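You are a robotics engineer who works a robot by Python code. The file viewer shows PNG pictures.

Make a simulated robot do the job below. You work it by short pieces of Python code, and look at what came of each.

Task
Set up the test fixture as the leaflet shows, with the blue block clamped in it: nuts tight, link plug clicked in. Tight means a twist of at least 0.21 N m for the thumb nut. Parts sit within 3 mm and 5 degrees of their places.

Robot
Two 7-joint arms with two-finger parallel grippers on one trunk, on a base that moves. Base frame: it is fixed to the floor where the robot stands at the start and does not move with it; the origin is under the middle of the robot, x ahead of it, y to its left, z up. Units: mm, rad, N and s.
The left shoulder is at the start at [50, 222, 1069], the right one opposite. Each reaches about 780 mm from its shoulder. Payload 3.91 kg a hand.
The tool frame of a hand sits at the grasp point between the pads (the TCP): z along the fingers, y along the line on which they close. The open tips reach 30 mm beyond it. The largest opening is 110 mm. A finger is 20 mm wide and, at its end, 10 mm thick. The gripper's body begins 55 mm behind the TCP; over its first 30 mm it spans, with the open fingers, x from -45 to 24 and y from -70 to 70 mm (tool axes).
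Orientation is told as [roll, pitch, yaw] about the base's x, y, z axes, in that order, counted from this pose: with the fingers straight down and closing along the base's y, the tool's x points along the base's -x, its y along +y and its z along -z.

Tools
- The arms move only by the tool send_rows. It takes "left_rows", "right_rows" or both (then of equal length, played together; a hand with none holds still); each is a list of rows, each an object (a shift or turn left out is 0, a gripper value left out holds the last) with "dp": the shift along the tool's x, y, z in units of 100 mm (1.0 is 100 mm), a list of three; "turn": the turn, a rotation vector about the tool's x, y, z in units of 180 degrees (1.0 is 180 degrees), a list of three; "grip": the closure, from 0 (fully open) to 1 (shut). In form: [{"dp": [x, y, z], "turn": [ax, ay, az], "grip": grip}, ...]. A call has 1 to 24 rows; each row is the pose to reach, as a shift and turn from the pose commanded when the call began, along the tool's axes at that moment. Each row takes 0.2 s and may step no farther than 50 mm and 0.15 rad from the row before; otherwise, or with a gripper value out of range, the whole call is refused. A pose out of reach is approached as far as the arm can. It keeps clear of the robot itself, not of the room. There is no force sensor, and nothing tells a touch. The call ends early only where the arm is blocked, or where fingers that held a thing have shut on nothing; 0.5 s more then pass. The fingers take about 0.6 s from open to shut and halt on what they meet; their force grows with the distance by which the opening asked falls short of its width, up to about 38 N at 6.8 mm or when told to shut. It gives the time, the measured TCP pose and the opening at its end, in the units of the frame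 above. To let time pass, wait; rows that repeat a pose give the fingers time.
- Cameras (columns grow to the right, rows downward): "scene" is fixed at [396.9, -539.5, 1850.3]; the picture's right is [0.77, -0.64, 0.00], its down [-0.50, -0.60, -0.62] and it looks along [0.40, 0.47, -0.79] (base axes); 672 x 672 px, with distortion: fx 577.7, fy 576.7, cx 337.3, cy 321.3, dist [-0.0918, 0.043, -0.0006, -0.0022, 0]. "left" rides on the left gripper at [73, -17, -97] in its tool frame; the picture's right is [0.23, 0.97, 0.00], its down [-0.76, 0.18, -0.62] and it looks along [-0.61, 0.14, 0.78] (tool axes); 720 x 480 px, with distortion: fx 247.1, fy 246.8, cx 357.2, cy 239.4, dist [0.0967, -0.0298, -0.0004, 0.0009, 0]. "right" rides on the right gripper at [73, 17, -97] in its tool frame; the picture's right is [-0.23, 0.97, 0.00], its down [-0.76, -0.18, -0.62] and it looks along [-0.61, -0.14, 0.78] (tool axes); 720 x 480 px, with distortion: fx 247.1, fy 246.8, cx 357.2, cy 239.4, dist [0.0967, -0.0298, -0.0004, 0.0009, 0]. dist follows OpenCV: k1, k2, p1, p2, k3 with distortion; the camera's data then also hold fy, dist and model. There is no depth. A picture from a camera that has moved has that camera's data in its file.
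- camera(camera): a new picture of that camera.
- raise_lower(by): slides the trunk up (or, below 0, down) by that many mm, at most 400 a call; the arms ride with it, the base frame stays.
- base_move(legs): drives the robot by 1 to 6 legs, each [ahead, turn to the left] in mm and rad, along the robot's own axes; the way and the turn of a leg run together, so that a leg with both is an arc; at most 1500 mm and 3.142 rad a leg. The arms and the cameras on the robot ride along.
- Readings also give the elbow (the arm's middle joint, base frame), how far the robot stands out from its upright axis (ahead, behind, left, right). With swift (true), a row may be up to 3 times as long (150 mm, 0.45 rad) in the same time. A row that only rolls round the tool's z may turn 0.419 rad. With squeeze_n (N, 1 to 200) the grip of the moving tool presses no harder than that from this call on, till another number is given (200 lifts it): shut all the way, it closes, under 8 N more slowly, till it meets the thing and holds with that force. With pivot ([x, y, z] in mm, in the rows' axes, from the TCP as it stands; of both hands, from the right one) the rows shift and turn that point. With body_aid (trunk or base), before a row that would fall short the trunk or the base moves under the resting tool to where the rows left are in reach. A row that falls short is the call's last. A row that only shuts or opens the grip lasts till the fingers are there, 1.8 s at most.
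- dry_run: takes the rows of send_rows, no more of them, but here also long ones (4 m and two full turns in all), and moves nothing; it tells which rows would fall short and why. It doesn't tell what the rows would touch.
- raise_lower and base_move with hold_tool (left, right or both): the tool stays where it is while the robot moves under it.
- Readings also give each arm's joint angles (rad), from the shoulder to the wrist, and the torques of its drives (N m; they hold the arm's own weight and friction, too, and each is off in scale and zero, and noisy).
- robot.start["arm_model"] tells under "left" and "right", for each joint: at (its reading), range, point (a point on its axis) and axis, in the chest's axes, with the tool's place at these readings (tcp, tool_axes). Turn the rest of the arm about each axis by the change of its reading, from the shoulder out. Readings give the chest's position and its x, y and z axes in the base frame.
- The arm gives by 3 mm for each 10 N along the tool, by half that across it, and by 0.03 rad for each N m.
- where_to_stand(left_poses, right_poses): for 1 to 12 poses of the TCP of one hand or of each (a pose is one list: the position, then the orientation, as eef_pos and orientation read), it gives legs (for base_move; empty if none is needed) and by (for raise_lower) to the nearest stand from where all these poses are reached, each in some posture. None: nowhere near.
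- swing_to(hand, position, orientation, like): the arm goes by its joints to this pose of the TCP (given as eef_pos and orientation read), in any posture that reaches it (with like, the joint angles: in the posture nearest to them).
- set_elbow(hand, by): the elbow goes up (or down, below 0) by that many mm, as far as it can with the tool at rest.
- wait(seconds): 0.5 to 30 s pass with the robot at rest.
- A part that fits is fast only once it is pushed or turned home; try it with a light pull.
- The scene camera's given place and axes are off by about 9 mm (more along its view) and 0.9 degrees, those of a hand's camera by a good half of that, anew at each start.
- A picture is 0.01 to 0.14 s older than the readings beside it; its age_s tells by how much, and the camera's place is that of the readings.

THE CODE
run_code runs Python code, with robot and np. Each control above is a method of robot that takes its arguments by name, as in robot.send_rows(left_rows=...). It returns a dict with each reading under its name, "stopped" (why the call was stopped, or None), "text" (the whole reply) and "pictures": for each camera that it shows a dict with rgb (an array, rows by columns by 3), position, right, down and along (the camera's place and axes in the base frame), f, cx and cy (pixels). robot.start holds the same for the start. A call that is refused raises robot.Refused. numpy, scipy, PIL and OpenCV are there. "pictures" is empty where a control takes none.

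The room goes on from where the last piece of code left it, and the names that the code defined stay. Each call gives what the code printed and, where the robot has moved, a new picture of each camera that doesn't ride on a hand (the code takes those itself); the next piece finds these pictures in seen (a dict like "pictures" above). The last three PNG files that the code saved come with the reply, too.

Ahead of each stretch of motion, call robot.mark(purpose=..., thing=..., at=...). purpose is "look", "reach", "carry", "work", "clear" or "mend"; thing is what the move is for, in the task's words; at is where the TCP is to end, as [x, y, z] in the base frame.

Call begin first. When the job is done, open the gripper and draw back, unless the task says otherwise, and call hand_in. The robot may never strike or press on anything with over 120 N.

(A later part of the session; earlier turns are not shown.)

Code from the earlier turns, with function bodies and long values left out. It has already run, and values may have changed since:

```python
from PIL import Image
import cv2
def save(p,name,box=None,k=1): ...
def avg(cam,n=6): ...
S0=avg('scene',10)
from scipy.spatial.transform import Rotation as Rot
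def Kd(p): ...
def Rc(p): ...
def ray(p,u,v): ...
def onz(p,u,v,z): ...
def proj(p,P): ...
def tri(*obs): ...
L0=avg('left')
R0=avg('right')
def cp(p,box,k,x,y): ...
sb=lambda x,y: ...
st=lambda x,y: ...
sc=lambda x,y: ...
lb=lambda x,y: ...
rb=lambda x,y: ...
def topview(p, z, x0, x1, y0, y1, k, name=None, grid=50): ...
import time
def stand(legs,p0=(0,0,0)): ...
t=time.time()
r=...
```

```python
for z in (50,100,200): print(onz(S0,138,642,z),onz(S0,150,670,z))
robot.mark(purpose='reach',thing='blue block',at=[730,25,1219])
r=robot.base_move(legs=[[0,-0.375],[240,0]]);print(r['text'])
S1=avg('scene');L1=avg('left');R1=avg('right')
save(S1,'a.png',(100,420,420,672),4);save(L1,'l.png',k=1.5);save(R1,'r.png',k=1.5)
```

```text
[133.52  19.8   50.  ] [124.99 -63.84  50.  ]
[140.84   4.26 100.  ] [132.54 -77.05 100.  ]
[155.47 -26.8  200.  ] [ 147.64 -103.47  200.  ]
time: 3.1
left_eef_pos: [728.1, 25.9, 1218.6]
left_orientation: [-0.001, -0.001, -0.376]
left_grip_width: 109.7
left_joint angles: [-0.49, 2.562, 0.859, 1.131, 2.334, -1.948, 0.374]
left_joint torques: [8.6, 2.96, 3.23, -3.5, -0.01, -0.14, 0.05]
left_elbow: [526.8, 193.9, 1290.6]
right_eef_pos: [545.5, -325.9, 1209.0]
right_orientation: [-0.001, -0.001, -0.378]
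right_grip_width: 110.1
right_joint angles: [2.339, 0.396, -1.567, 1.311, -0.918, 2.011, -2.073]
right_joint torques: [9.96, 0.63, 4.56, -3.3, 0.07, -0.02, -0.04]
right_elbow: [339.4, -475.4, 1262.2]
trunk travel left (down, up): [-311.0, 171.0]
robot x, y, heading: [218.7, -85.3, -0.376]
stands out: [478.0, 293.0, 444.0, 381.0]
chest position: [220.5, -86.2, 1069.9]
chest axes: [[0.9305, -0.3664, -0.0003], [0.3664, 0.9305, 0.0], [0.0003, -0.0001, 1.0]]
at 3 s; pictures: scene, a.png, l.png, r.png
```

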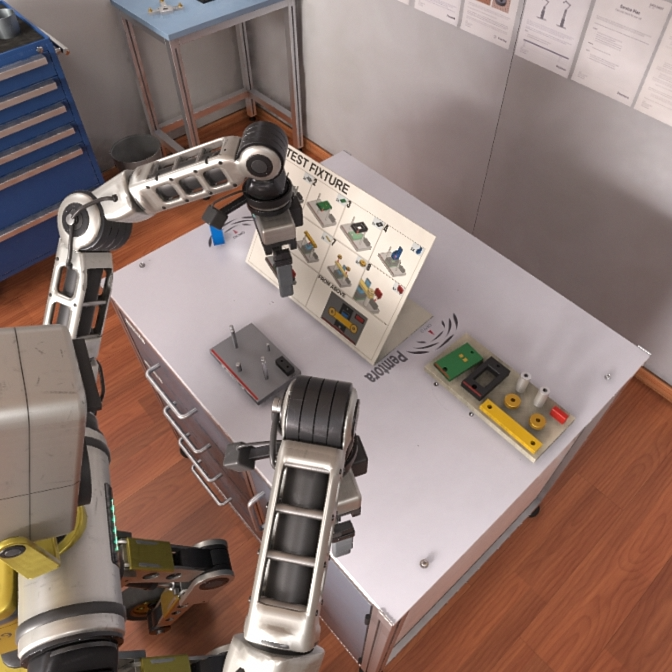

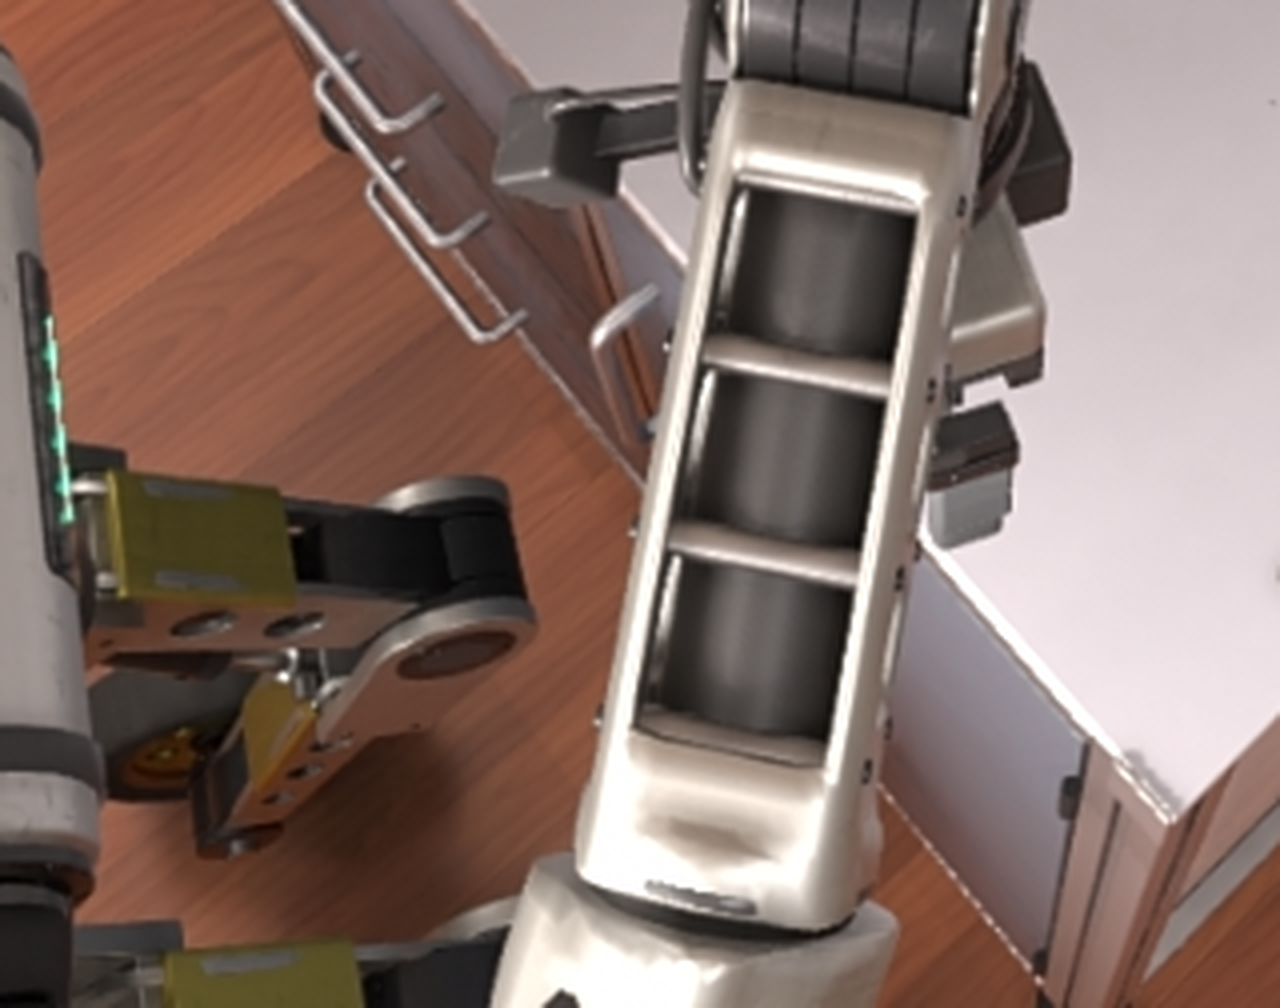

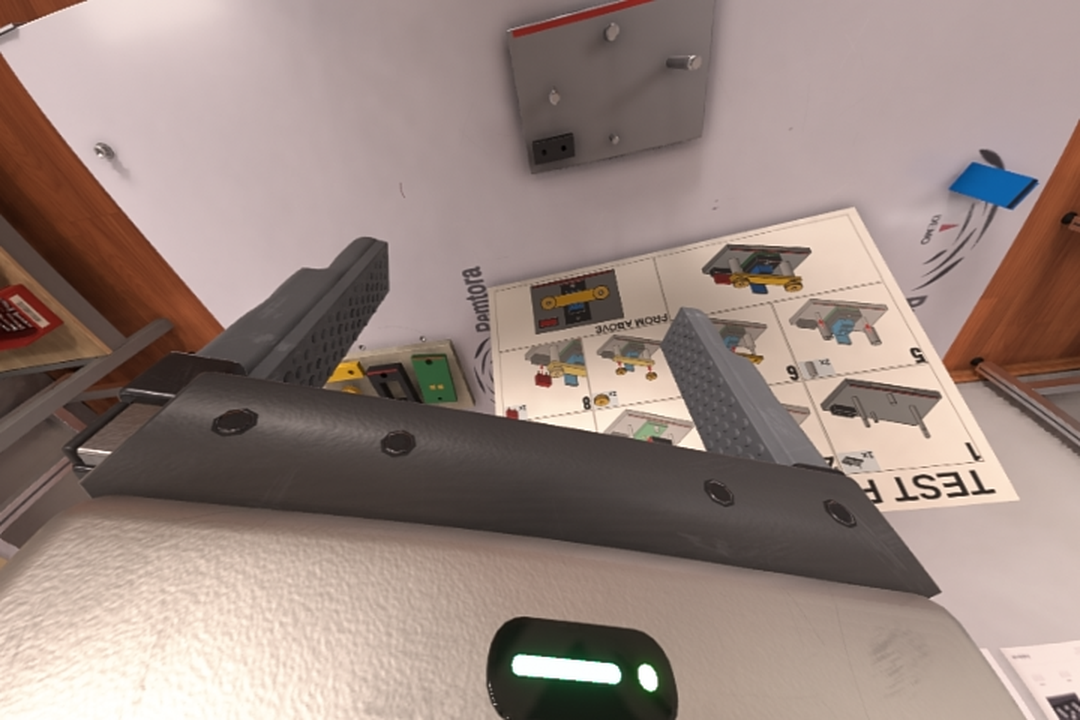

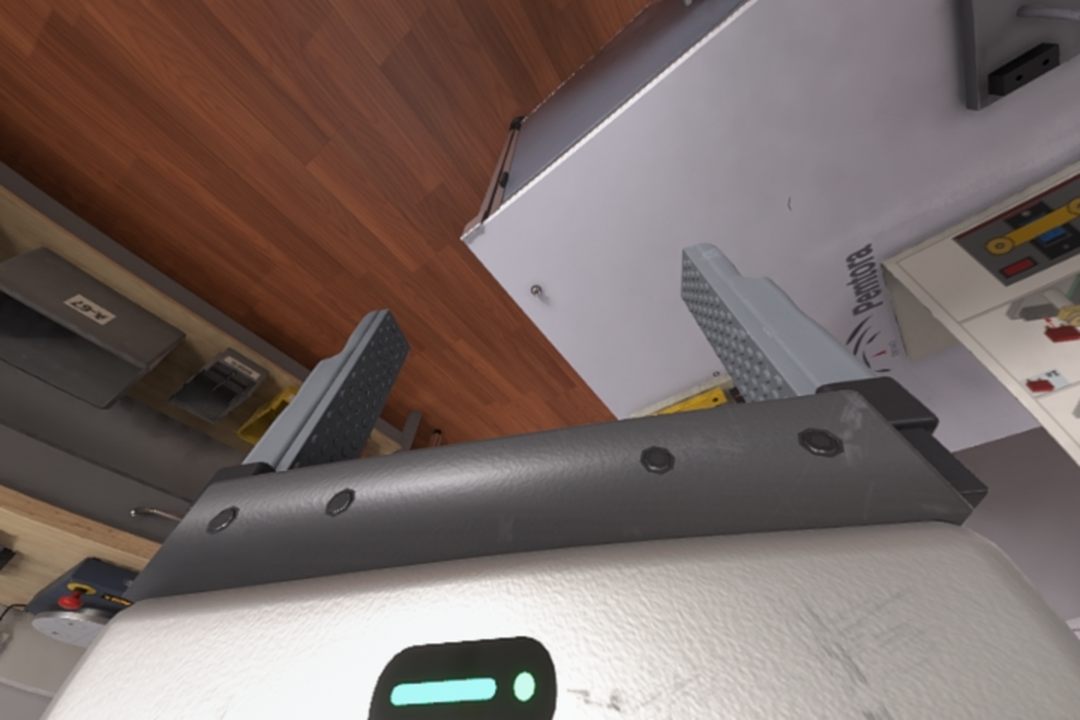

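```python
def Rz(a): return Rot.from_euler('z',a).as_matrix()
def tri_r(rs):
    A=np.zeros((3,3));b=np.zeros(3)
    for o,w in rs:
        M=np.eye(3)-np.outer(w,w);A+=M;b+=M@o
    X=np.linalg.solve(A,b); return X,[round(float(np.linalg.norm(np.cross(X-o,w))),2) for o,w in rs]
o0,w0=ray(S0,152,653);M=np.diag([1,-1,1.])
o1,w1=ray(S1,230,558);c=np.array([220.5,-86.2,0])
print(tri_r([(M@o0,M@w0),(Rz(.375)@(o1-c),Rz(.375)@w1)]))
for z in (300,350,400,450): print(z,Rz(.375)@(onz(S1,227,541,z)-c),Rz(.375)@(onz(S1,234,576,z)-c),Rz(.375)@(onz(S1,222,644,z)-c),Rz(.375)@(onz(S1,218,539,z)-c))
print('wheel',Rz(.375)@(onz(S1,140,610,100)-c))
im=Image.fromarray(L1['rgb']).crop((320,130,690,345)).rotate(180).resize((370*4,215*4),Image.LANCZOS);im.save('a.png')
im=Image.fromarray(R1['rgb']).crop((600,100,720,280)).rotate(180).resize((120*6,180*6),Image.LANCZOS);im.save('b.png')
save(L1,'c.png',(600,80,720,200),8)
```

```text
(array([199.18, 118.36, 363.59]), [5.77, 5.77])
300 [201.52 184.13 300.  ] [199.61  89.98 300.  ] [136.95 -57.95 300.  ] [179.74 196.7  300.  ]
350 [205.67 166.67 350.  ] [203.83  75.56 350.  ] [143.18 -67.6  350.  ] [184.59 178.84 350.  ]
400 [209.81 149.21 400.  ] [208.04  61.14 400.  ] [149.42 -77.25 400.  ] [189.44 160.97 400.  ]
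450 [213.96 131.75 450.  ] [212.25  46.72 450.  ] [155.65 -86.9  450.  ] [194.29 143.11 450.  ]
wheel [-91.26 136.55 100.  ]
at 3 s; pictures: a.png, b.png, c.png
```

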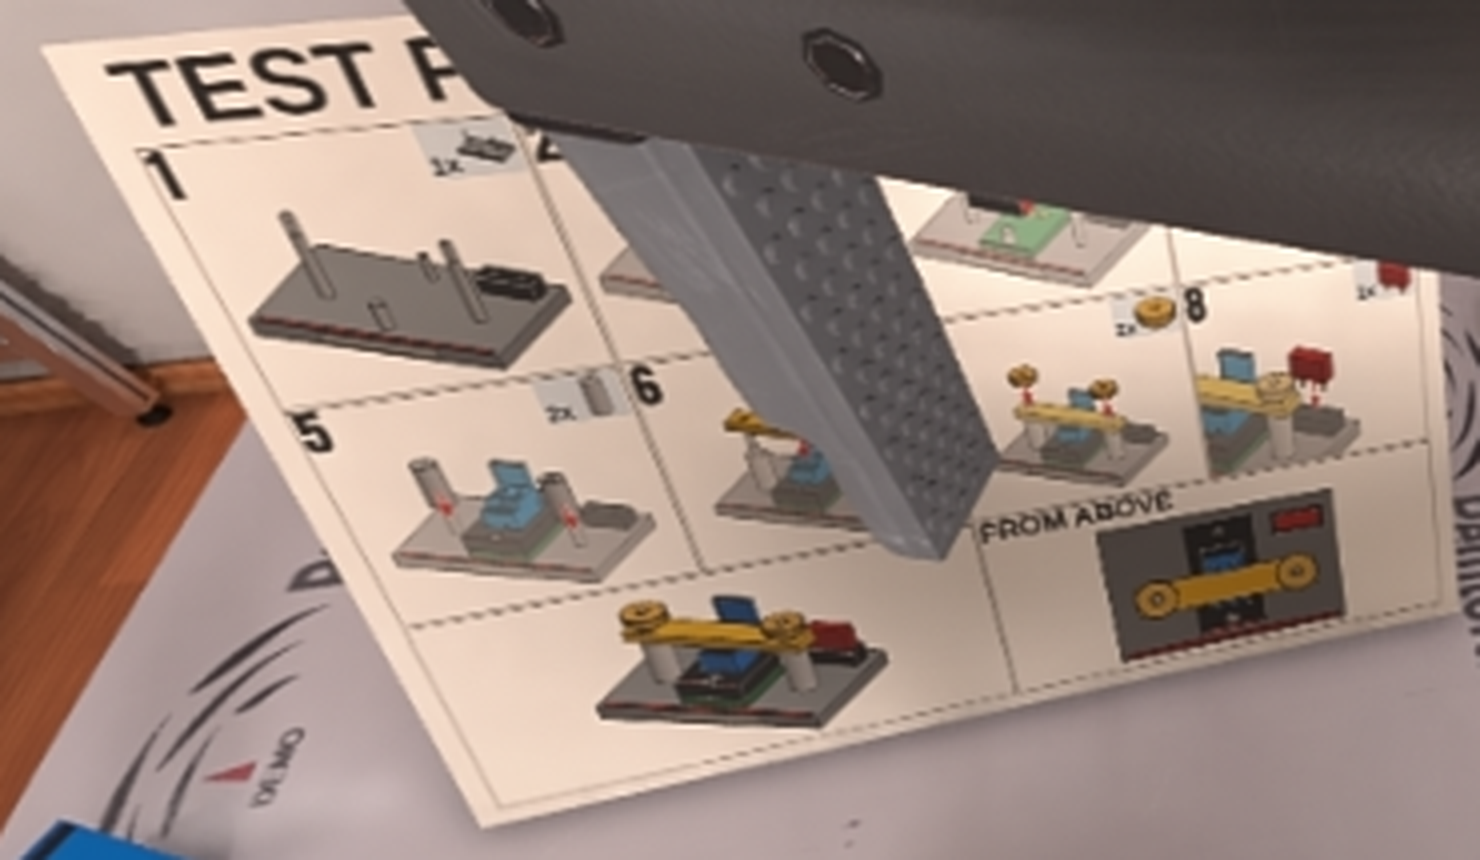

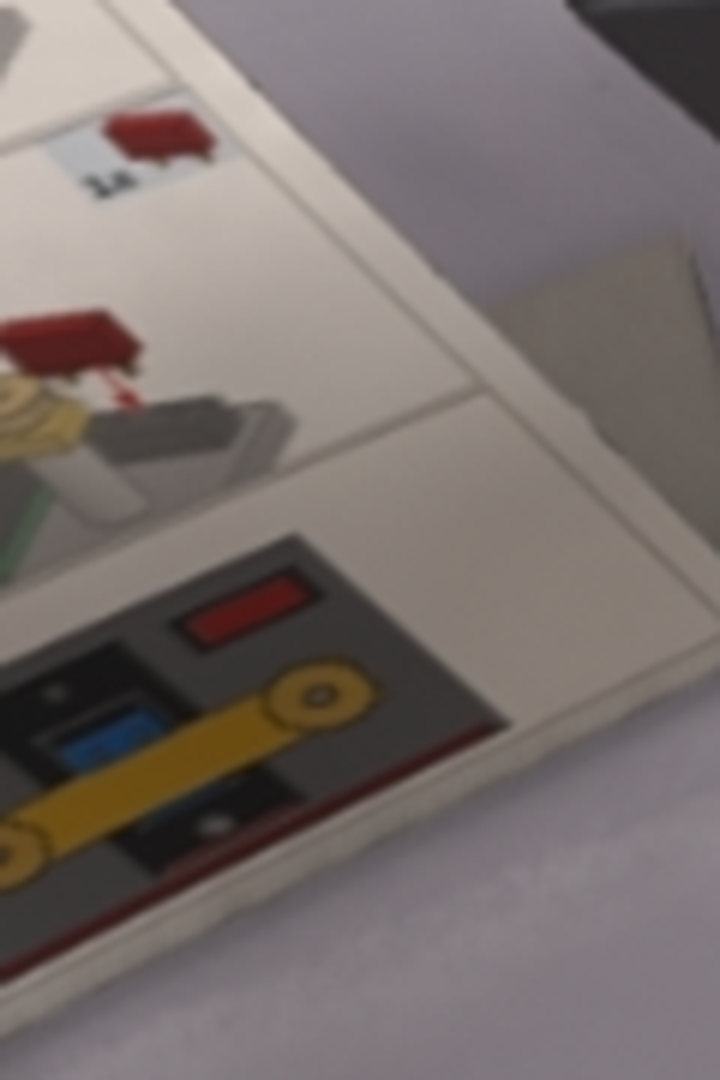

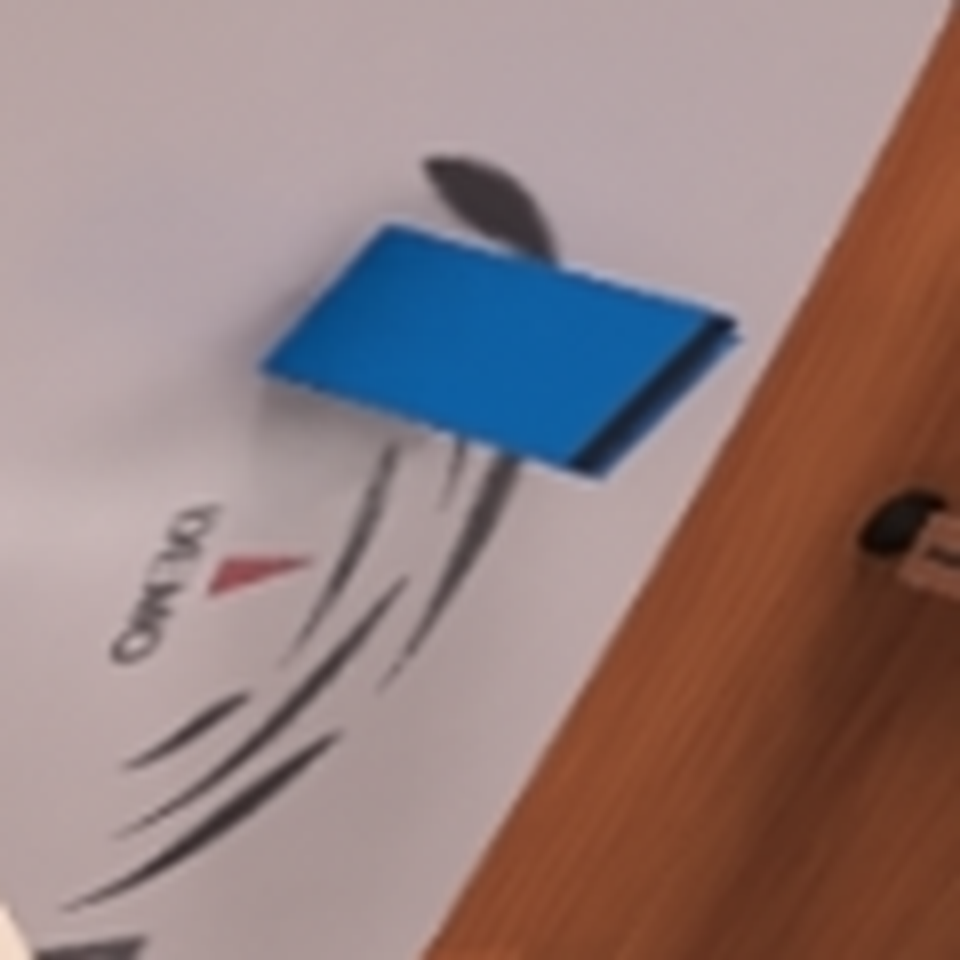

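```python
def mosaic(items,name,h=12,k=10,cols=6):
    tiles=[]
    for lab,p,u,v in items:
        u=int(round(u));v=int(round(v))
        M=np.array([[k,0,h*k-u*k],[0,k,h*k-v*k]],float)
        t=cv2.warpAffine(np.ascontiguousarray(p['rgb']),M,(2*h*k,2*h*k),flags=cv2.INTER_CUBIC)
        c=h*k
        for i in range(-10,11,5):
            for j in range(-10,11,5): cv2.circle(t,(c+i*k,c+j*k),2 if (i or j) ==0 else 1,(0,255,0) if (i or j) else (255,0,255),-1)
        cv2.putText(t,f'{lab} {u},{v}',(2,12),0,.45,(0,0,255),1);cv2.rectangle(t,(0,0),(2*c-1,2*c-1),(0,0,0),1)
        tiles.append(t)
    while len(tiles)%cols: tiles.append(np.zeros_like(tiles[0]))
    Image.fromarray(np.vstack([np.hstack(tiles[i:i+cols]) for i in range(0,len(tiles),cols)])).save(name)
save(L1,'a.png',(325,0,495,130),8)
it=[('scrB S',S0,424,564),('scrB L1',L1,68,100),('scrB R1',R1,357,194),('scratch S',S0,347,424),('scratch L1',L1,267,126),('scratch R1',R1,526,136),
('lfR S',S0,373,364),('lfR L1',L1,325,191),('lfR R1',R1,588,175),('lfL S',S0,246,260),('lfL L1',L1,569,138),('tri S',S0,235,231),
('tri L1',L1,631,151),('tri R0',R0,650,268),('tri2 S',S0,436,333),('tri2 R1',R1,588,237),('ts1 S',S0,436,384),('ts1 L1',L1,281,226),
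('ts2 S',S0,471,414),('ts2 L1',L1,240,231),('ts2 R1',R1,477,249),('scrA S',S0,142,264),('scrA L0',L0,433,232),('lfTL S',S0,285,142),
('lfTL L1',L1,678,332),('corR S',S0,392,625),('corR R1',R1,307,159),('corL S',S0,97,283),('corL L0',L0,468,191),('scratch R0',R0,379,265)]
mosaic(it,'b.png')
save(R1,'c.png',(620,0,720,90),10)
```

```text
at 3 s; pictures: a.png, b.png, c.png
```

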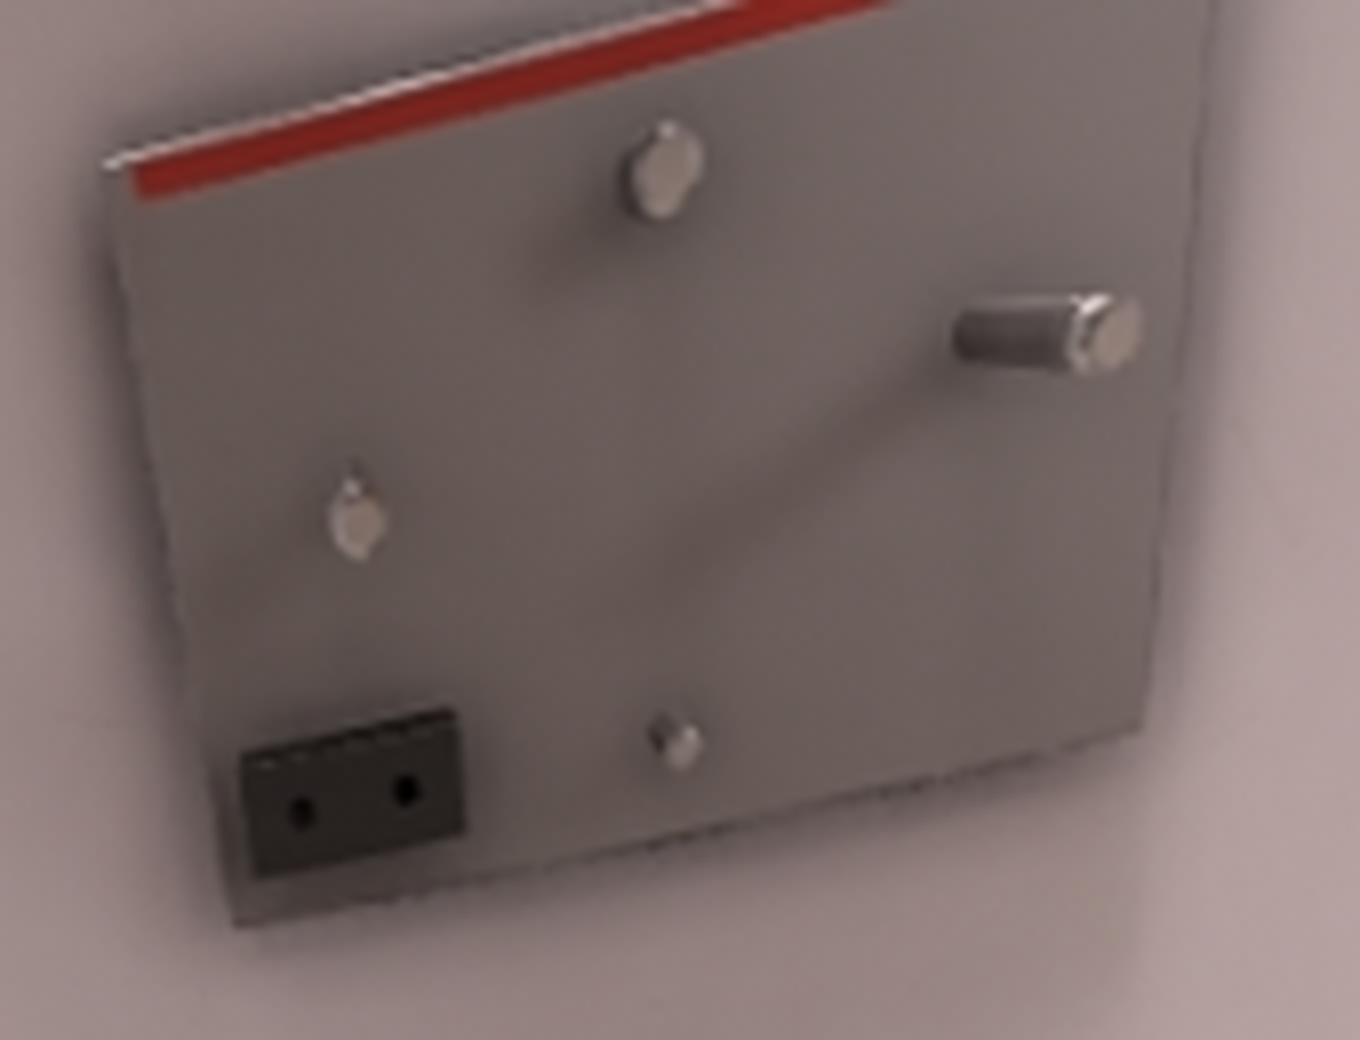

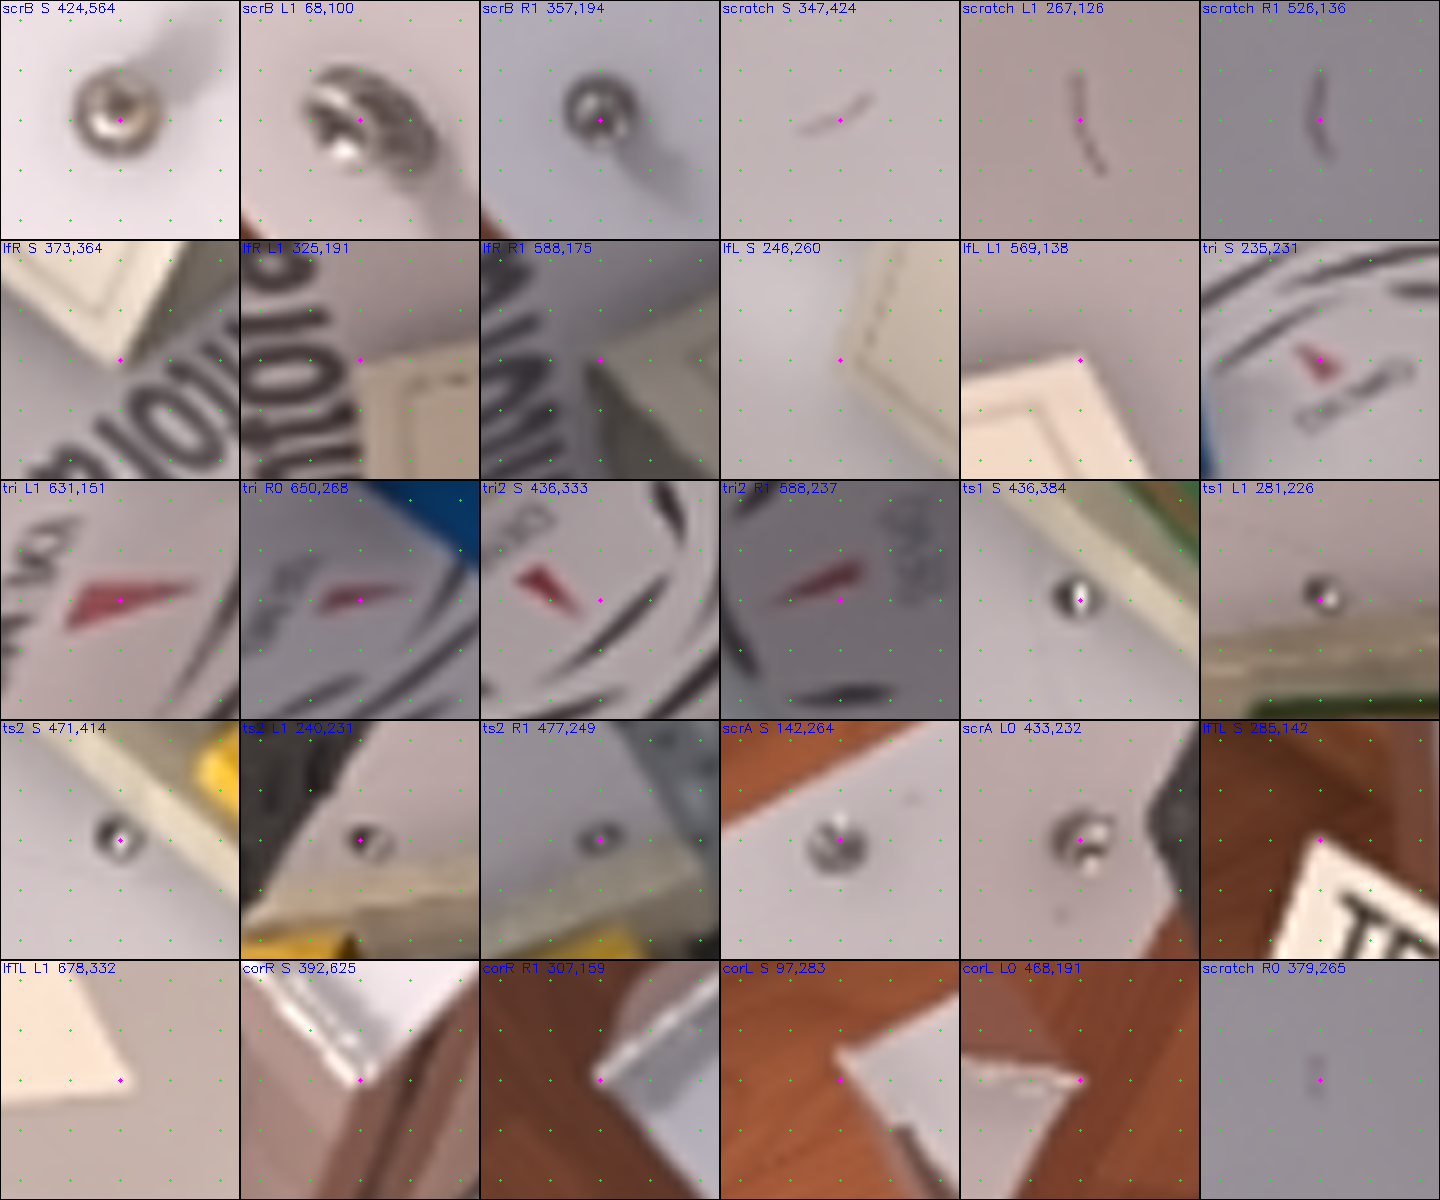

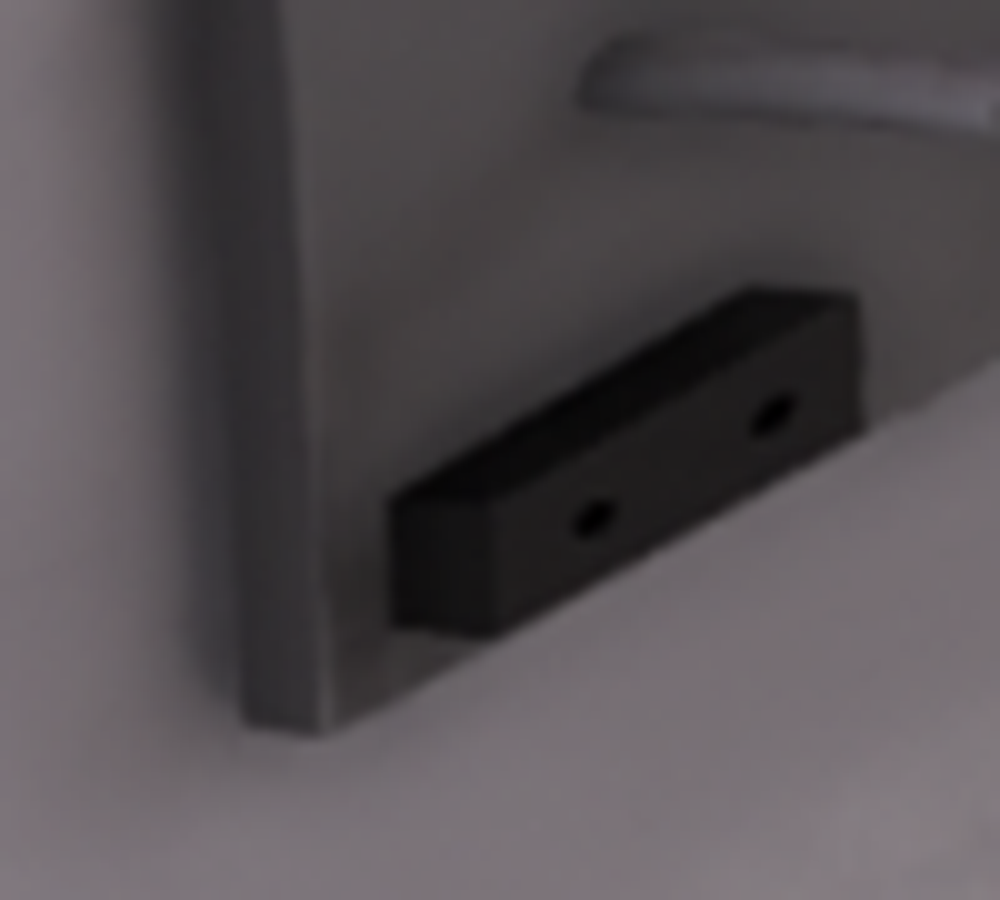

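```python
R00=np.diag([-1.,1,-1])
def ori2R(o): return Rot.from_euler('xyz',o).as_matrix()@R00
def R2ori(R): return Rot.from_matrix(R@R00).as_euler('xyz')
r1=r
for nm,p,rd,h in (('L0',L0,robot.start,'left'),('L1',L1,r1,'left'),('R0',R0,robot.start,'right'),('R1',R1,r1,'right')):
    Rt=ori2R(rd[h+'_orientation']);t=np.array(rd[h+'_eef_pos'])
    print(nm,Rt.T@(p['position']-t),np.round(Rc(p)@Rt,4).tolist())
    P=np.array([[x,y,30] for y in(-55,55) for x in (10,-10)])@Rt.T+t;print(proj(p,P).round(1).tolist())
def multi(items,name,cols=2):
    ims=[]
    for p,box,k in items:
        im=Image.fromarray(p['rgb']).crop(box);ims.append(im.resize((int(im.width*k),int(im.height*k)),Image.LANCZOS))
    w=max(i.width for i in ims);h=max(i.height for i in ims);o=Image.new('RGB',(w*cols,h*((len(ims)+cols-1)//cols)))
    for i,im in enumerate(ims):o.paste(im,((i%cols)*w,(i//cols)*h))
    o.save(name)
multi([(L1,(210,145,280,215),10),(L0,(425,190,495,260),10),(R1,(220,190,290,260),10),(R1,(435,145,505,215),10)],'a.png')
save(S1,'b.png',(190,160,330,310),8)
```

```text
L0 [ 71.79 -16.67 -95.36] [[0.2293, 0.9734, -0.0002], [-0.7616, 0.1793, -0.6228], [-0.6061, 0.1429, 0.7824]]
[[257.3, 166.0], [258.2, 199.4], [452.9, 208.2], [437.8, 234.8]]
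L1 [ 73.54 -17.56 -97.16] [[0.229, 0.9734, -0.002], [-0.7621, 0.178, -0.6225], [-0.6056, 0.1441, 0.7826]]
[[259.8, 168.4], [260.4, 201.0], [451.6, 209.3], [436.9, 235.4]]
R0 [ 72.09  17.8  -97.16] [[-0.2278, 0.9737, -0.0012], [-0.7602, -0.1786, -0.6246], [-0.6084, -0.1414, 0.7809]]
[[260.4, 206.7], [275.4, 233.1], [453.4, 165.0], [452.8, 198.2]]
R1 [ 73.28  18.32 -97.69] [[-0.2254, 0.9743, -0.002], [-0.7623, -0.1776, -0.6224], [-0.6067, -0.1388, 0.7827]]
[[260.3, 208.7], [275.1, 234.8], [451.4, 168.0], [450.9, 200.6]]
at 3 s; pictures: a.png, b.png
```

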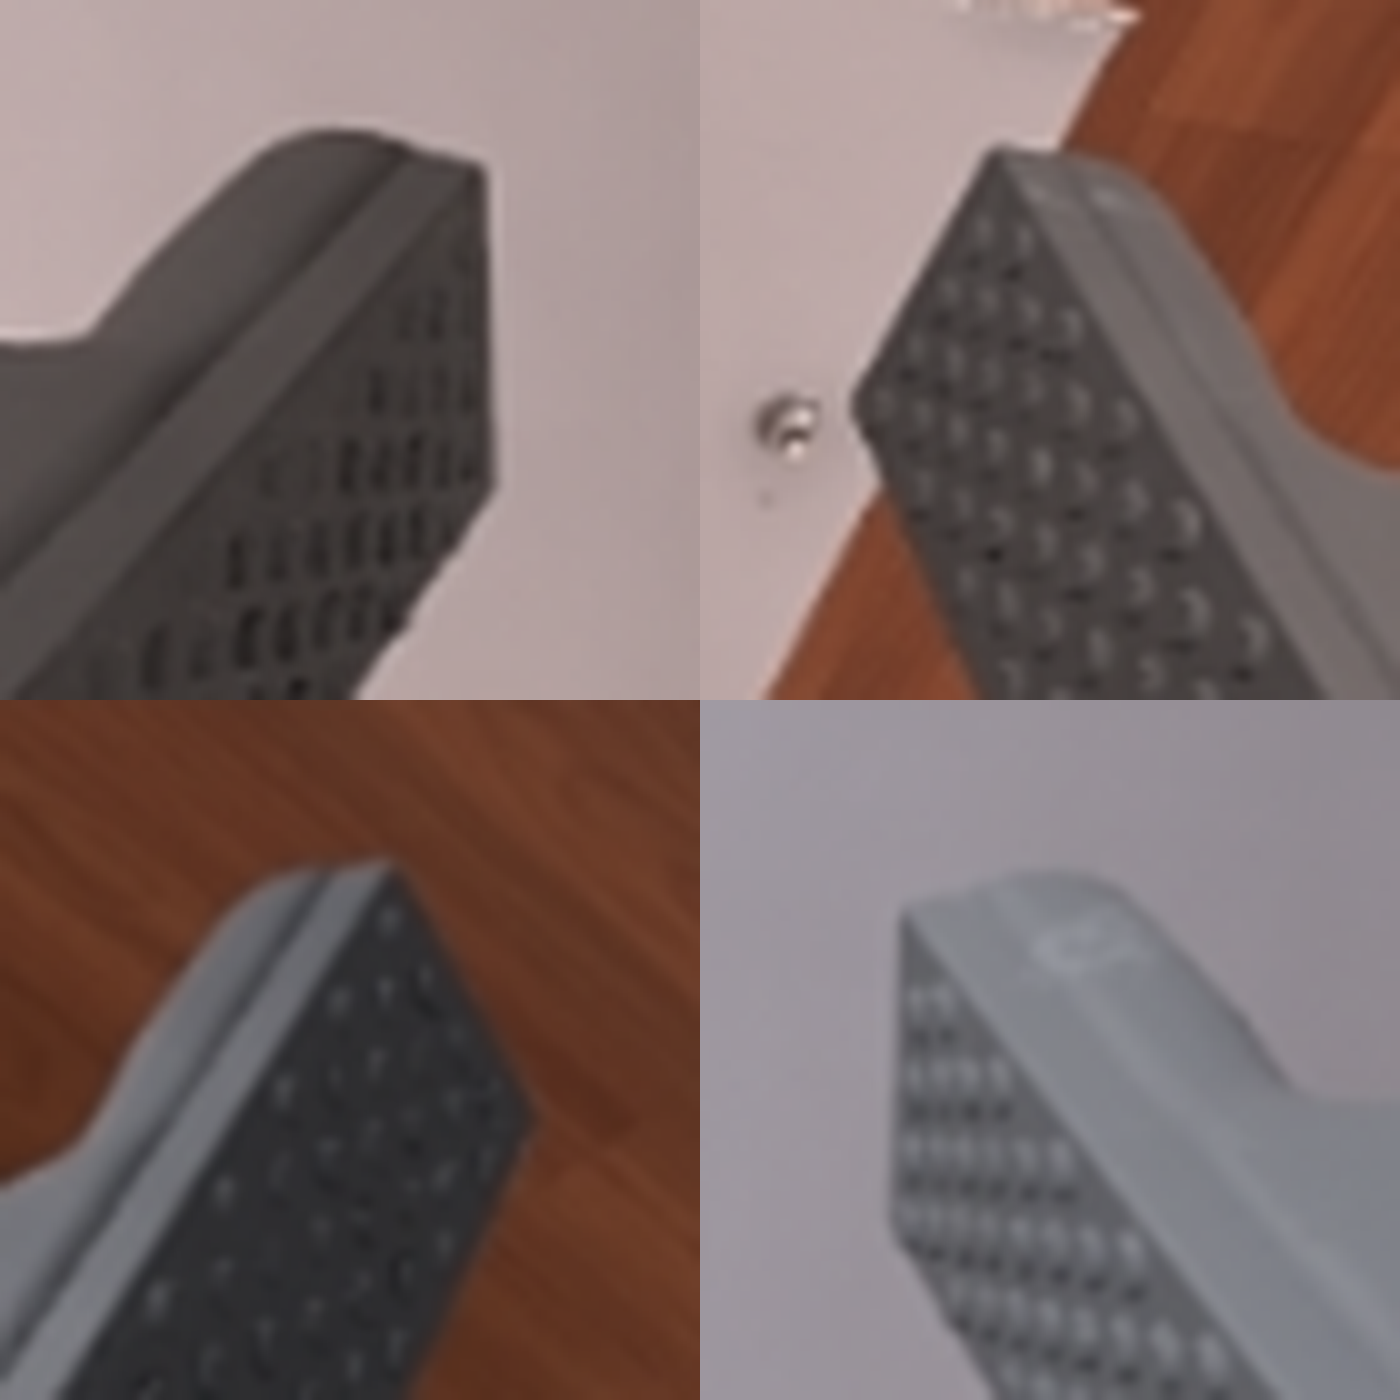

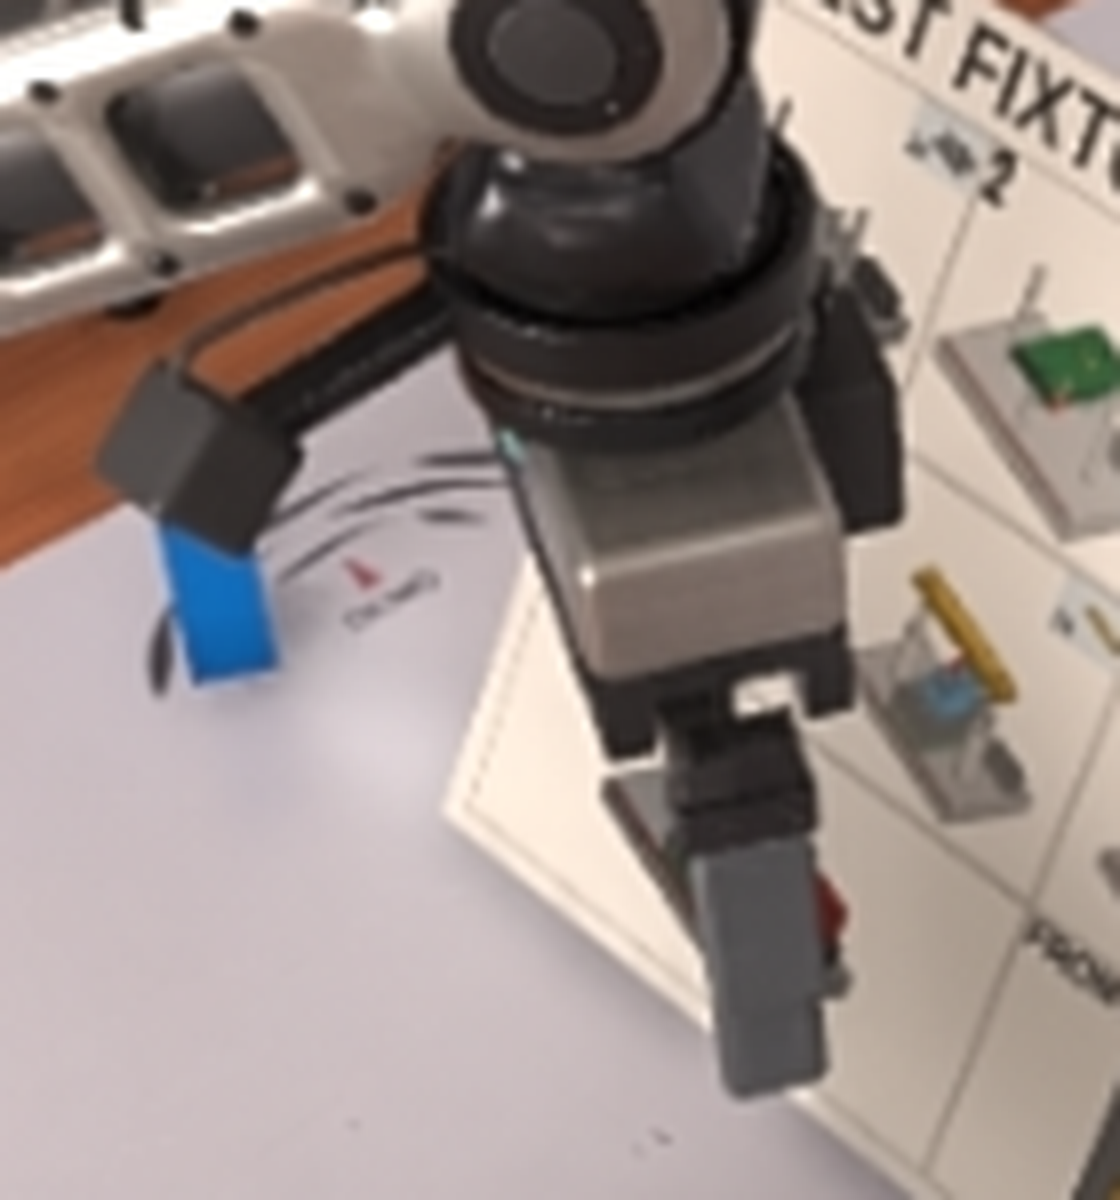

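```python
from scipy.optimize import least_squares
for a,b in ((L0,R0),(L1,R1)):
    print(Rc(a)@(b['position']-a['position']),np.round(Rot.from_matrix(Rc(a)@Rc(b).T).as_rotvec(),4).tolist())
def orth(M): u,_,v=np.linalg.svd(np.array(M,float)); return u@v
MN={'left':(np.array([73,-17,-97.]),orth([[.2278,.9737,0],[-.7615,.1782,-.6231],[-.6067,.142,.7821]])),
    'right':(np.array([73,17,-97.]),orth([[-.2278,.9737,0],[-.7615,-.1782,-.6231],[-.6067,-.142,.7821]]))}
SH={}
def addshot(n,p,h,rd=None):
    d=dict(p=p,h=h,rd=rd)
    if h!='scene':
        Rt=Rc(p).T@MN[h][1]; t=p['position']-Rt@MN[h][0]; d['tc']=t;d['Rcam']=Rt
        if rd is not None:
            t=(t+np.array(rd[h+'_eef_pos']))/2; Rt=orth(Rt+ori2R(rd[h+'_orientation']))
        d['t']=t;d['R']=Rt
    d['d']=np.zeros(6);SH[n]=d
addshot('S',S0,'scene');addshot('L0',L0,'left',robot.start);addshot('R0',R0,'right',robot.start);addshot('L1',L1,'left',r1);addshot('R1',R1,'right',r1)
CAL={'scene':np.zeros(6),'left':np.zeros(6),'right':np.zeros(6)}
rv=lambda v:Rot.from_rotvec(v).as_matrix()
def mount(h,c=None):
    c=CAL[h] if c is None else c; return MN[h][0]+c[:3],rv(c[3:])@MN[h][1]
def campose(n,c=None,d=None):
    s=SH[n];h=s['h'];c=CAL[h] if c is None else c;d=s['d'] if d is None else d
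    if h=='scene': return s['p']['position']+c[:3],rv(c[3:])@Rc(s['p'])
    m,Rm=mount(h,c);Rt=rv(d[3:])@s['R'];return s['t']+d[:3]+Rt@m,Rm@Rt.T
def mk(p,o,R):
    q=dict(p);q['position']=o;q['right'],q['down'],q['along']=R;return q
def C(n): return mk(SH[n]['p'],*campose(n))
def CT(n): return mk(SH[n]['p'],*mount(SH[n]['h']))
def pj(p,o,R,P):
    Q=(np.asarray(P,float)-o)@R.T;d=p['dist'];a=Q[...,0]/Q[...,2];b=Q[...,1]/Q[...,2];r2=a*a+b*b;f=1+d[0]*r2+d[1]*r2*r2
    return np.stack([p['f']*(a*f+2*d[2]*a*b+d[3]*(r2+2*a*a))+p['cx'],p['fy']*(b*f+d[2]*(r2+2*b*b)+2*d[3]*a*b)+p['cy']],-1)
OBS={}
def ob(pt,n,u,v,s=.4): OBS[(pt,n)]=(u,v,s)
def obc(n,box,k,dct,s=.4):
    for pt,(x,y) in dct.items(): ob(pt,n,box[0]+x/k-.5,box[1]+y/k-.5,s)
obc('S',(200,310),9,dict(pFL=(84,358),pBL=(463,115),pFR=(522,832),pBR=(908,552),sLt=(279,146),sRt=(565,428),p1t=(342,489),p2t=(610,308),hL=(736,458),hR=(789,511)))
obc('L0',(170,130),4,dict(pFL=(445,283),pBL=(443,449),pFR=(63,215),sLt=(331,432)),.5)
obc('R0',(400,170),4,dict(pFR=(156,210),pBR=(168,358),sRt=(270,355),p2t=(346,337)),.6)
obc('L1',(325,0),8,dict(pFR=(103,163),pBR=(234,928),pBL=(1141,733),sLt=(1115,334),sRt=(359,524),p1t=(668,173),p2t=(682,746),hL=(405,791),hR=(301,813)))
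obc('R1',(620,0),10,dict(pBR=(325,738),hR=(594,518),hL=(773,413)))
for a in [('scrB','S',424,563),('scrB','L1',65.2,100.3),('scrB','R1',357,194.6),('scratch','S',346.7,424,.7),('scratch','L1',267.2,126.5,.7),('scratch','R1',525.5,135.7,.7),('scratch','R0',378.6,264.8,.7),
 ('lfR','S',372.6,364.8),('lfR','L1',324.6,191.5),('lfR','R1',586.8,174.6,.6),('lfL','S',245.2,260.8),('lfL','L1',569.1,137.2),('tri','S',234.9,231.4),('tri','L1',630.2,151.0),('tri','R0',649.3,267.8),('tri2','S',430.6,331.7),('tri2','R1',587.2,235.4),
 ('ts1','S',435.7,383.7),('ts1','L1',281.3,225.6),('ts2','S',470.9,413.9),('ts2','L1',241,231.3),('ts2','R1',477,248.8),('scrA','S',141.6,264.5,.7),('scrA','L0',433.4,232.2,.7),('lfTL','S',284.5,141.4),('lfTL','L1',679.8,333),('corR','S',391.6,626),('corR','R1',306.2,158.8),('corL','S',96.4,279.8),('corL','L0',468.7,190.8)]: ob(*a)
obc('S',(190,205),14,dict(bb1=(340,572),bb2=(487,541)),.5);obc('L1',(600,80),8,dict(bb1=(388,221),bb2=(258,373)),.5);obc('R0',(400,170),4,dict(bb1=(1043,307),bb2=(1000,342)),.6)
FO=[('left',[10,-55,30],258.0,161.0),('left',[-10,-55,30],259.0,193.8),('left',[10,55,30],453.9,203.9),('left',[-10,55,30],439.5,230),
    ('right',[10,-55,30],258.8,205.3),('right',[-10,-55,30],273.4,231),('right',[10,55,30],454.6,165.2),('right',[-10,55,30],453.2,197.4)]
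PLANES={'table':['scratch','tri','tri2','corR','corL','bb1','bb2'],'plate':['pFL','pBL','pFR','pBR'],'st':['sLt','sRt'],'h':['hL','hR']}
PT={}
def BA(verbose=True):
    from collections import Counter
    cnt=Counter(k[0] for k in OBS);pts=[p for p in cnt if cnt[p]>1]
    shots=[n for n in SH if any(k[1]==n and k[0] in pts for k in OBS)];hs=[n for n in shots if SH[n]['h']!='scene']
    for p in pts:
        if p not in PT: PT[p]=tri(*[(C(k[1]),v[0],v[1]) for k,v in OBS.items() if k[0]==p])[0]
    idx={n:([pts.index(k[0]) for k in OBS if k[1]==n and k[0] in pts],np.array([v for k,v in OBS.items() if k[1]==n and k[0] in pts])) for n in shots}
    sc6=np.array([1,1,1,.001,.001,.001]);cams=['scene','left','right']
    x0=np.concatenate([CAL[c]/sc6 for c in cams]+[SH[n]['d']/sc6 for n in hs]+[PT[p] for p in pts])
    def un(x): return {c:x[6*i:6*i+6]*sc6 for i,c in enumerate(cams)},{n:x[18+6*i:24+6*i]*sc6 for i,n in enumerate(hs)},x[18+6*len(hs):].reshape(-1,3)
    def f(x,rep=False):
        c,d,P=un(x);res=[]
        for n in shots:
            i,o=idx[n];e=pj(SH[n]['p'],*campose(n,c[SH[n]['h']],d.get(n)),P[i])-o[:,:2];res.append((e/o[:,2:]).ravel())
            if rep:
                for j,ee in zip(i,e):
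                    if np.abs(ee).max()>1.0: print(' res',n,pts[j],ee)
        for h,X,u,v in FO:
            e=pj(L0,*mount(h,c[h]),X)-[u,v];res.append(e/.6)
            if rep and np.abs(e).max()>.8: print(' finger',h,X,e)
        res.append(c['scene']/np.array([7,7,7,.012,.012,.012]))
        for h in cams[1:]: res.append(c[h]/np.array([3,3,3,.007,.007,.007]))
        for n in hs: res.append(d[n]/np.array([.5,.5,.5,.001,.001,.001]))
        for pl in PLANES.values():
            z=np.array([P[pts.index(p),2] for p in pl if p in pts])
            if len(z): res.append((z-z.mean())/.15)
        return np.concatenate(res)
    s=least_squares(f,x0,loss='soft_l1',f_scale=2,max_nfev=40);c,d,P=un(s.x)
    CAL.update(c)
    for n in hs: SH[n]['d']=d[n]
    for p,X in zip(pts,P): PT[p]=X
    e=f(s.x,verbose);print('rms',np.sqrt((e**2).mean()))
    for k in cams: print(k,CAL[k]/sc6)
BA()
for k,v in PT.items(): print(k,v)
for n in SH: print(n,SH[n]['d']*[1,1,1,1e3,1e3,1e3])
```

```text
[-340.73 -101.16  -68.18] [0.0003, -0.2854, 0.3609]
[-339.49 -100.41  -68.69] [-0.0008, -0.2866, 0.3603]
 res S lfL [3.01 7.24]
 res L1 lfL [1.29 0.07]
rms 1.4736094508223194
scene [ -8.91   0.61   6.13 -13.93   1.59   2.66]
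left [-3.58  1.36  0.06 -2.23  5.13  2.53]
right [-2.23  1.36  0.85  2.26  0.83  9.16]
pFL [635.8  180.56 881.85]
pBL [744.97 184.23 881.85]
pFR [641.29  10.83 881.84]
pBR [750.29  14.95 881.85]
sLt [682.25 149.35 953.99]
sRt [686.08  44.7  953.98]
p1t [655.84  96.53 903.21]
p2t [729.42  98.53 904.92]
hL [729.19  49.93 899.58]
hR [729.91  30.72 899.58]
scrB [ 677.53 -416.6   871.84]
scratch [ 749.65 -131.7   867.82]
lfR [877.25 -63.54 872.12]
lfL [916.17 487.13 698.15]
tri [885.51 466.81 867.83]
tri2 [1035.92  -75.98  867.83]
ts1 [ 947.39 -177.75  867.98]
ts2 [ 951.21 -271.41  866.46]
scrA [647.25 511.66 869.66]
lfTL [ 992.19  369.76 1135.87]
corR [ 571.02 -453.24  867.83]
corL [539.71 536.88 867.83]
bb1 [816.77 459.07 867.83]
bb2 [842.29 449.24 867.82]
S [0. 0. 0. 0. 0. 0.]
L0 [-0.38 -0.02 -0.14 -0.08  0.61 -0.14]
R0 [ 0.18  0.09  0.23 -0.07 -0.35  0.25]
L1 [ 0.43 -0.12  0.01 -0.23 -0.45  0.14]
R1 [-0.16  0.08 -0.17  0.14  0.39 -0.28]
at 3 s; pictures: none, as the robot has not moved
```

```python
print(onz(C('S'),245.2,260.8,871),onz(C('L1'),569.1,137.2,871))
print(tri((C('S'),245.2,260.8),(C('L1'),569.1,137.2)))
del PT['lfL']
BA();BA()
for k,v in PT.items(): print(k,v)
```

```text
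[845.41 358.83 871.  ] [843.36 358.99 871.  ]
(array([844.49, 359.1 , 870.74]), [0.99, 0.99])
rms 0.470800237729848
scene [ -6.86  -1.77   2.   -15.9    4.51   1.89]
left [-3.53  1.78 -0.08 -2.86  7.63  3.15]
right [-2.2   1.5   0.92  2.85  1.57  9.22]
rms 0.4708002931253201
scene [ -6.86  -1.77   2.   -15.9    4.51   1.89]
left [-3.53  1.78 -0.08 -2.86  7.63  3.15]
right [-2.2   1.5   0.92  2.85  1.57  9.22]
pFL [635.42 179.7  882.66]
pBL [744.41 183.16 882.67]
pFR [640.84  10.1  882.66]
pBR [749.65  14.17 882.67]
sLt [681.94 148.63 954.29]
sRt [685.7   44.07 954.28]
p1t [655.47  95.82 903.57]
p2t [728.89  97.65 905.65]
hL [728.65  49.14 900.24]
hR [729.36  29.97 900.24]
scrB [ 676.57 -416.14  874.32]
scratch [ 748.71 -132.27  869.38]
lfR [875.94 -64.24 873.46]
tri [884.14 463.71 869.4 ]
tri2 [1033.58  -76.76  869.4 ]
ts1 [ 945.46 -178.08  869.79]
ts2 [ 949.11 -271.44  868.47]
scrA [646.32 509.82 871.32]
lfTL [ 991.63  368.67 1135.3 ]
corR [ 570.94 -452.68  869.4 ]
corL [539.18 535.05 869.4 ]
bb1 [815.8  456.06 869.4 ]
bb2 [841.1  446.22 869.39]
lfL [840.86 353.35 876.96]
at 3 s; pictures: none, as the robot has not moved
```

```python
SC=C('S')
topview(SC,886,930,1120,-440,-120,4,'a.png',20)
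topview(C('L1'),886,930,1120,-440,-120,4,'b.png',20)
print(tri((SC,435.9,236.5),(C('R1'),690,284)), onz(SC,435.9,236.5,1135))
print('door handle',tri((SC,250,508),(C('R0'),379,169),(C('L0'),161,97)))
AM=robot.start['arm_model']
def fk(h,q,full=False):
    m=AM[h];R=np.eye(3);t=np.zeros(3);ps=[];ax=[]
    for i in range(7):
        p=np.array(m['point'][i]);a=np.array(m['axis'][i]);a=a/np.linalg.norm(a)
        ps.append(R@p+t);ax.append(R@a)
        Ri=rv(a*(q[i]-m['at'][i]));t=R@(p-Ri@p)+t;R=R@Ri
    P=R@np.array(m['tcp'])+t;Rt=R@orth(np.array(m['tool_axes']).T)
    return (P,Rt,np.array(ps),np.array(ax)) if full else (P,Rt)
for h in('left','right'):
    P,Rt,ps,ax=fk(h,r1[h+'_joint angles'],True);Ch=np.array(r1['chest axes']).T
    print(Ch@P+r1['chest position'],r1[h+'_eef_pos'],np.linalg.norm(ps[3]-ps[1]),np.linalg.norm(ps[5]-ps[3]))
for q4 in (.035,.3,.5,.7,1.0):
    q=list(AM['right']['at']);q[3]=q4;ps=fk('right',q,True)[2];print(q4,np.linalg.norm(ps[5]-ps[1]))
```

```text
(array([1181.43,   48.72,  953.47]), [18.4, 18.4]) [1025.16  -53.03 1135.  ]
door handle (array([546.34, -92.39, 736.75]), [20.95, 17.28, 6.42])
[ 729.06   25.23 1219.29] [728.1, 25.9, 1218.6] 298.2994979573408 288.69698717120735
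[ 545.89 -324.57 1209.79] [545.5, -325.9, 1209.0] 298.31838761875474 288.6875993391863
0.035 586.2534559350792
0.3 585.0412070757727
0.5 577.3291230603697
0.7 563.8502215279651
1.0 533.1294161185781
at 3 s; pictures: a.png, b.png
```

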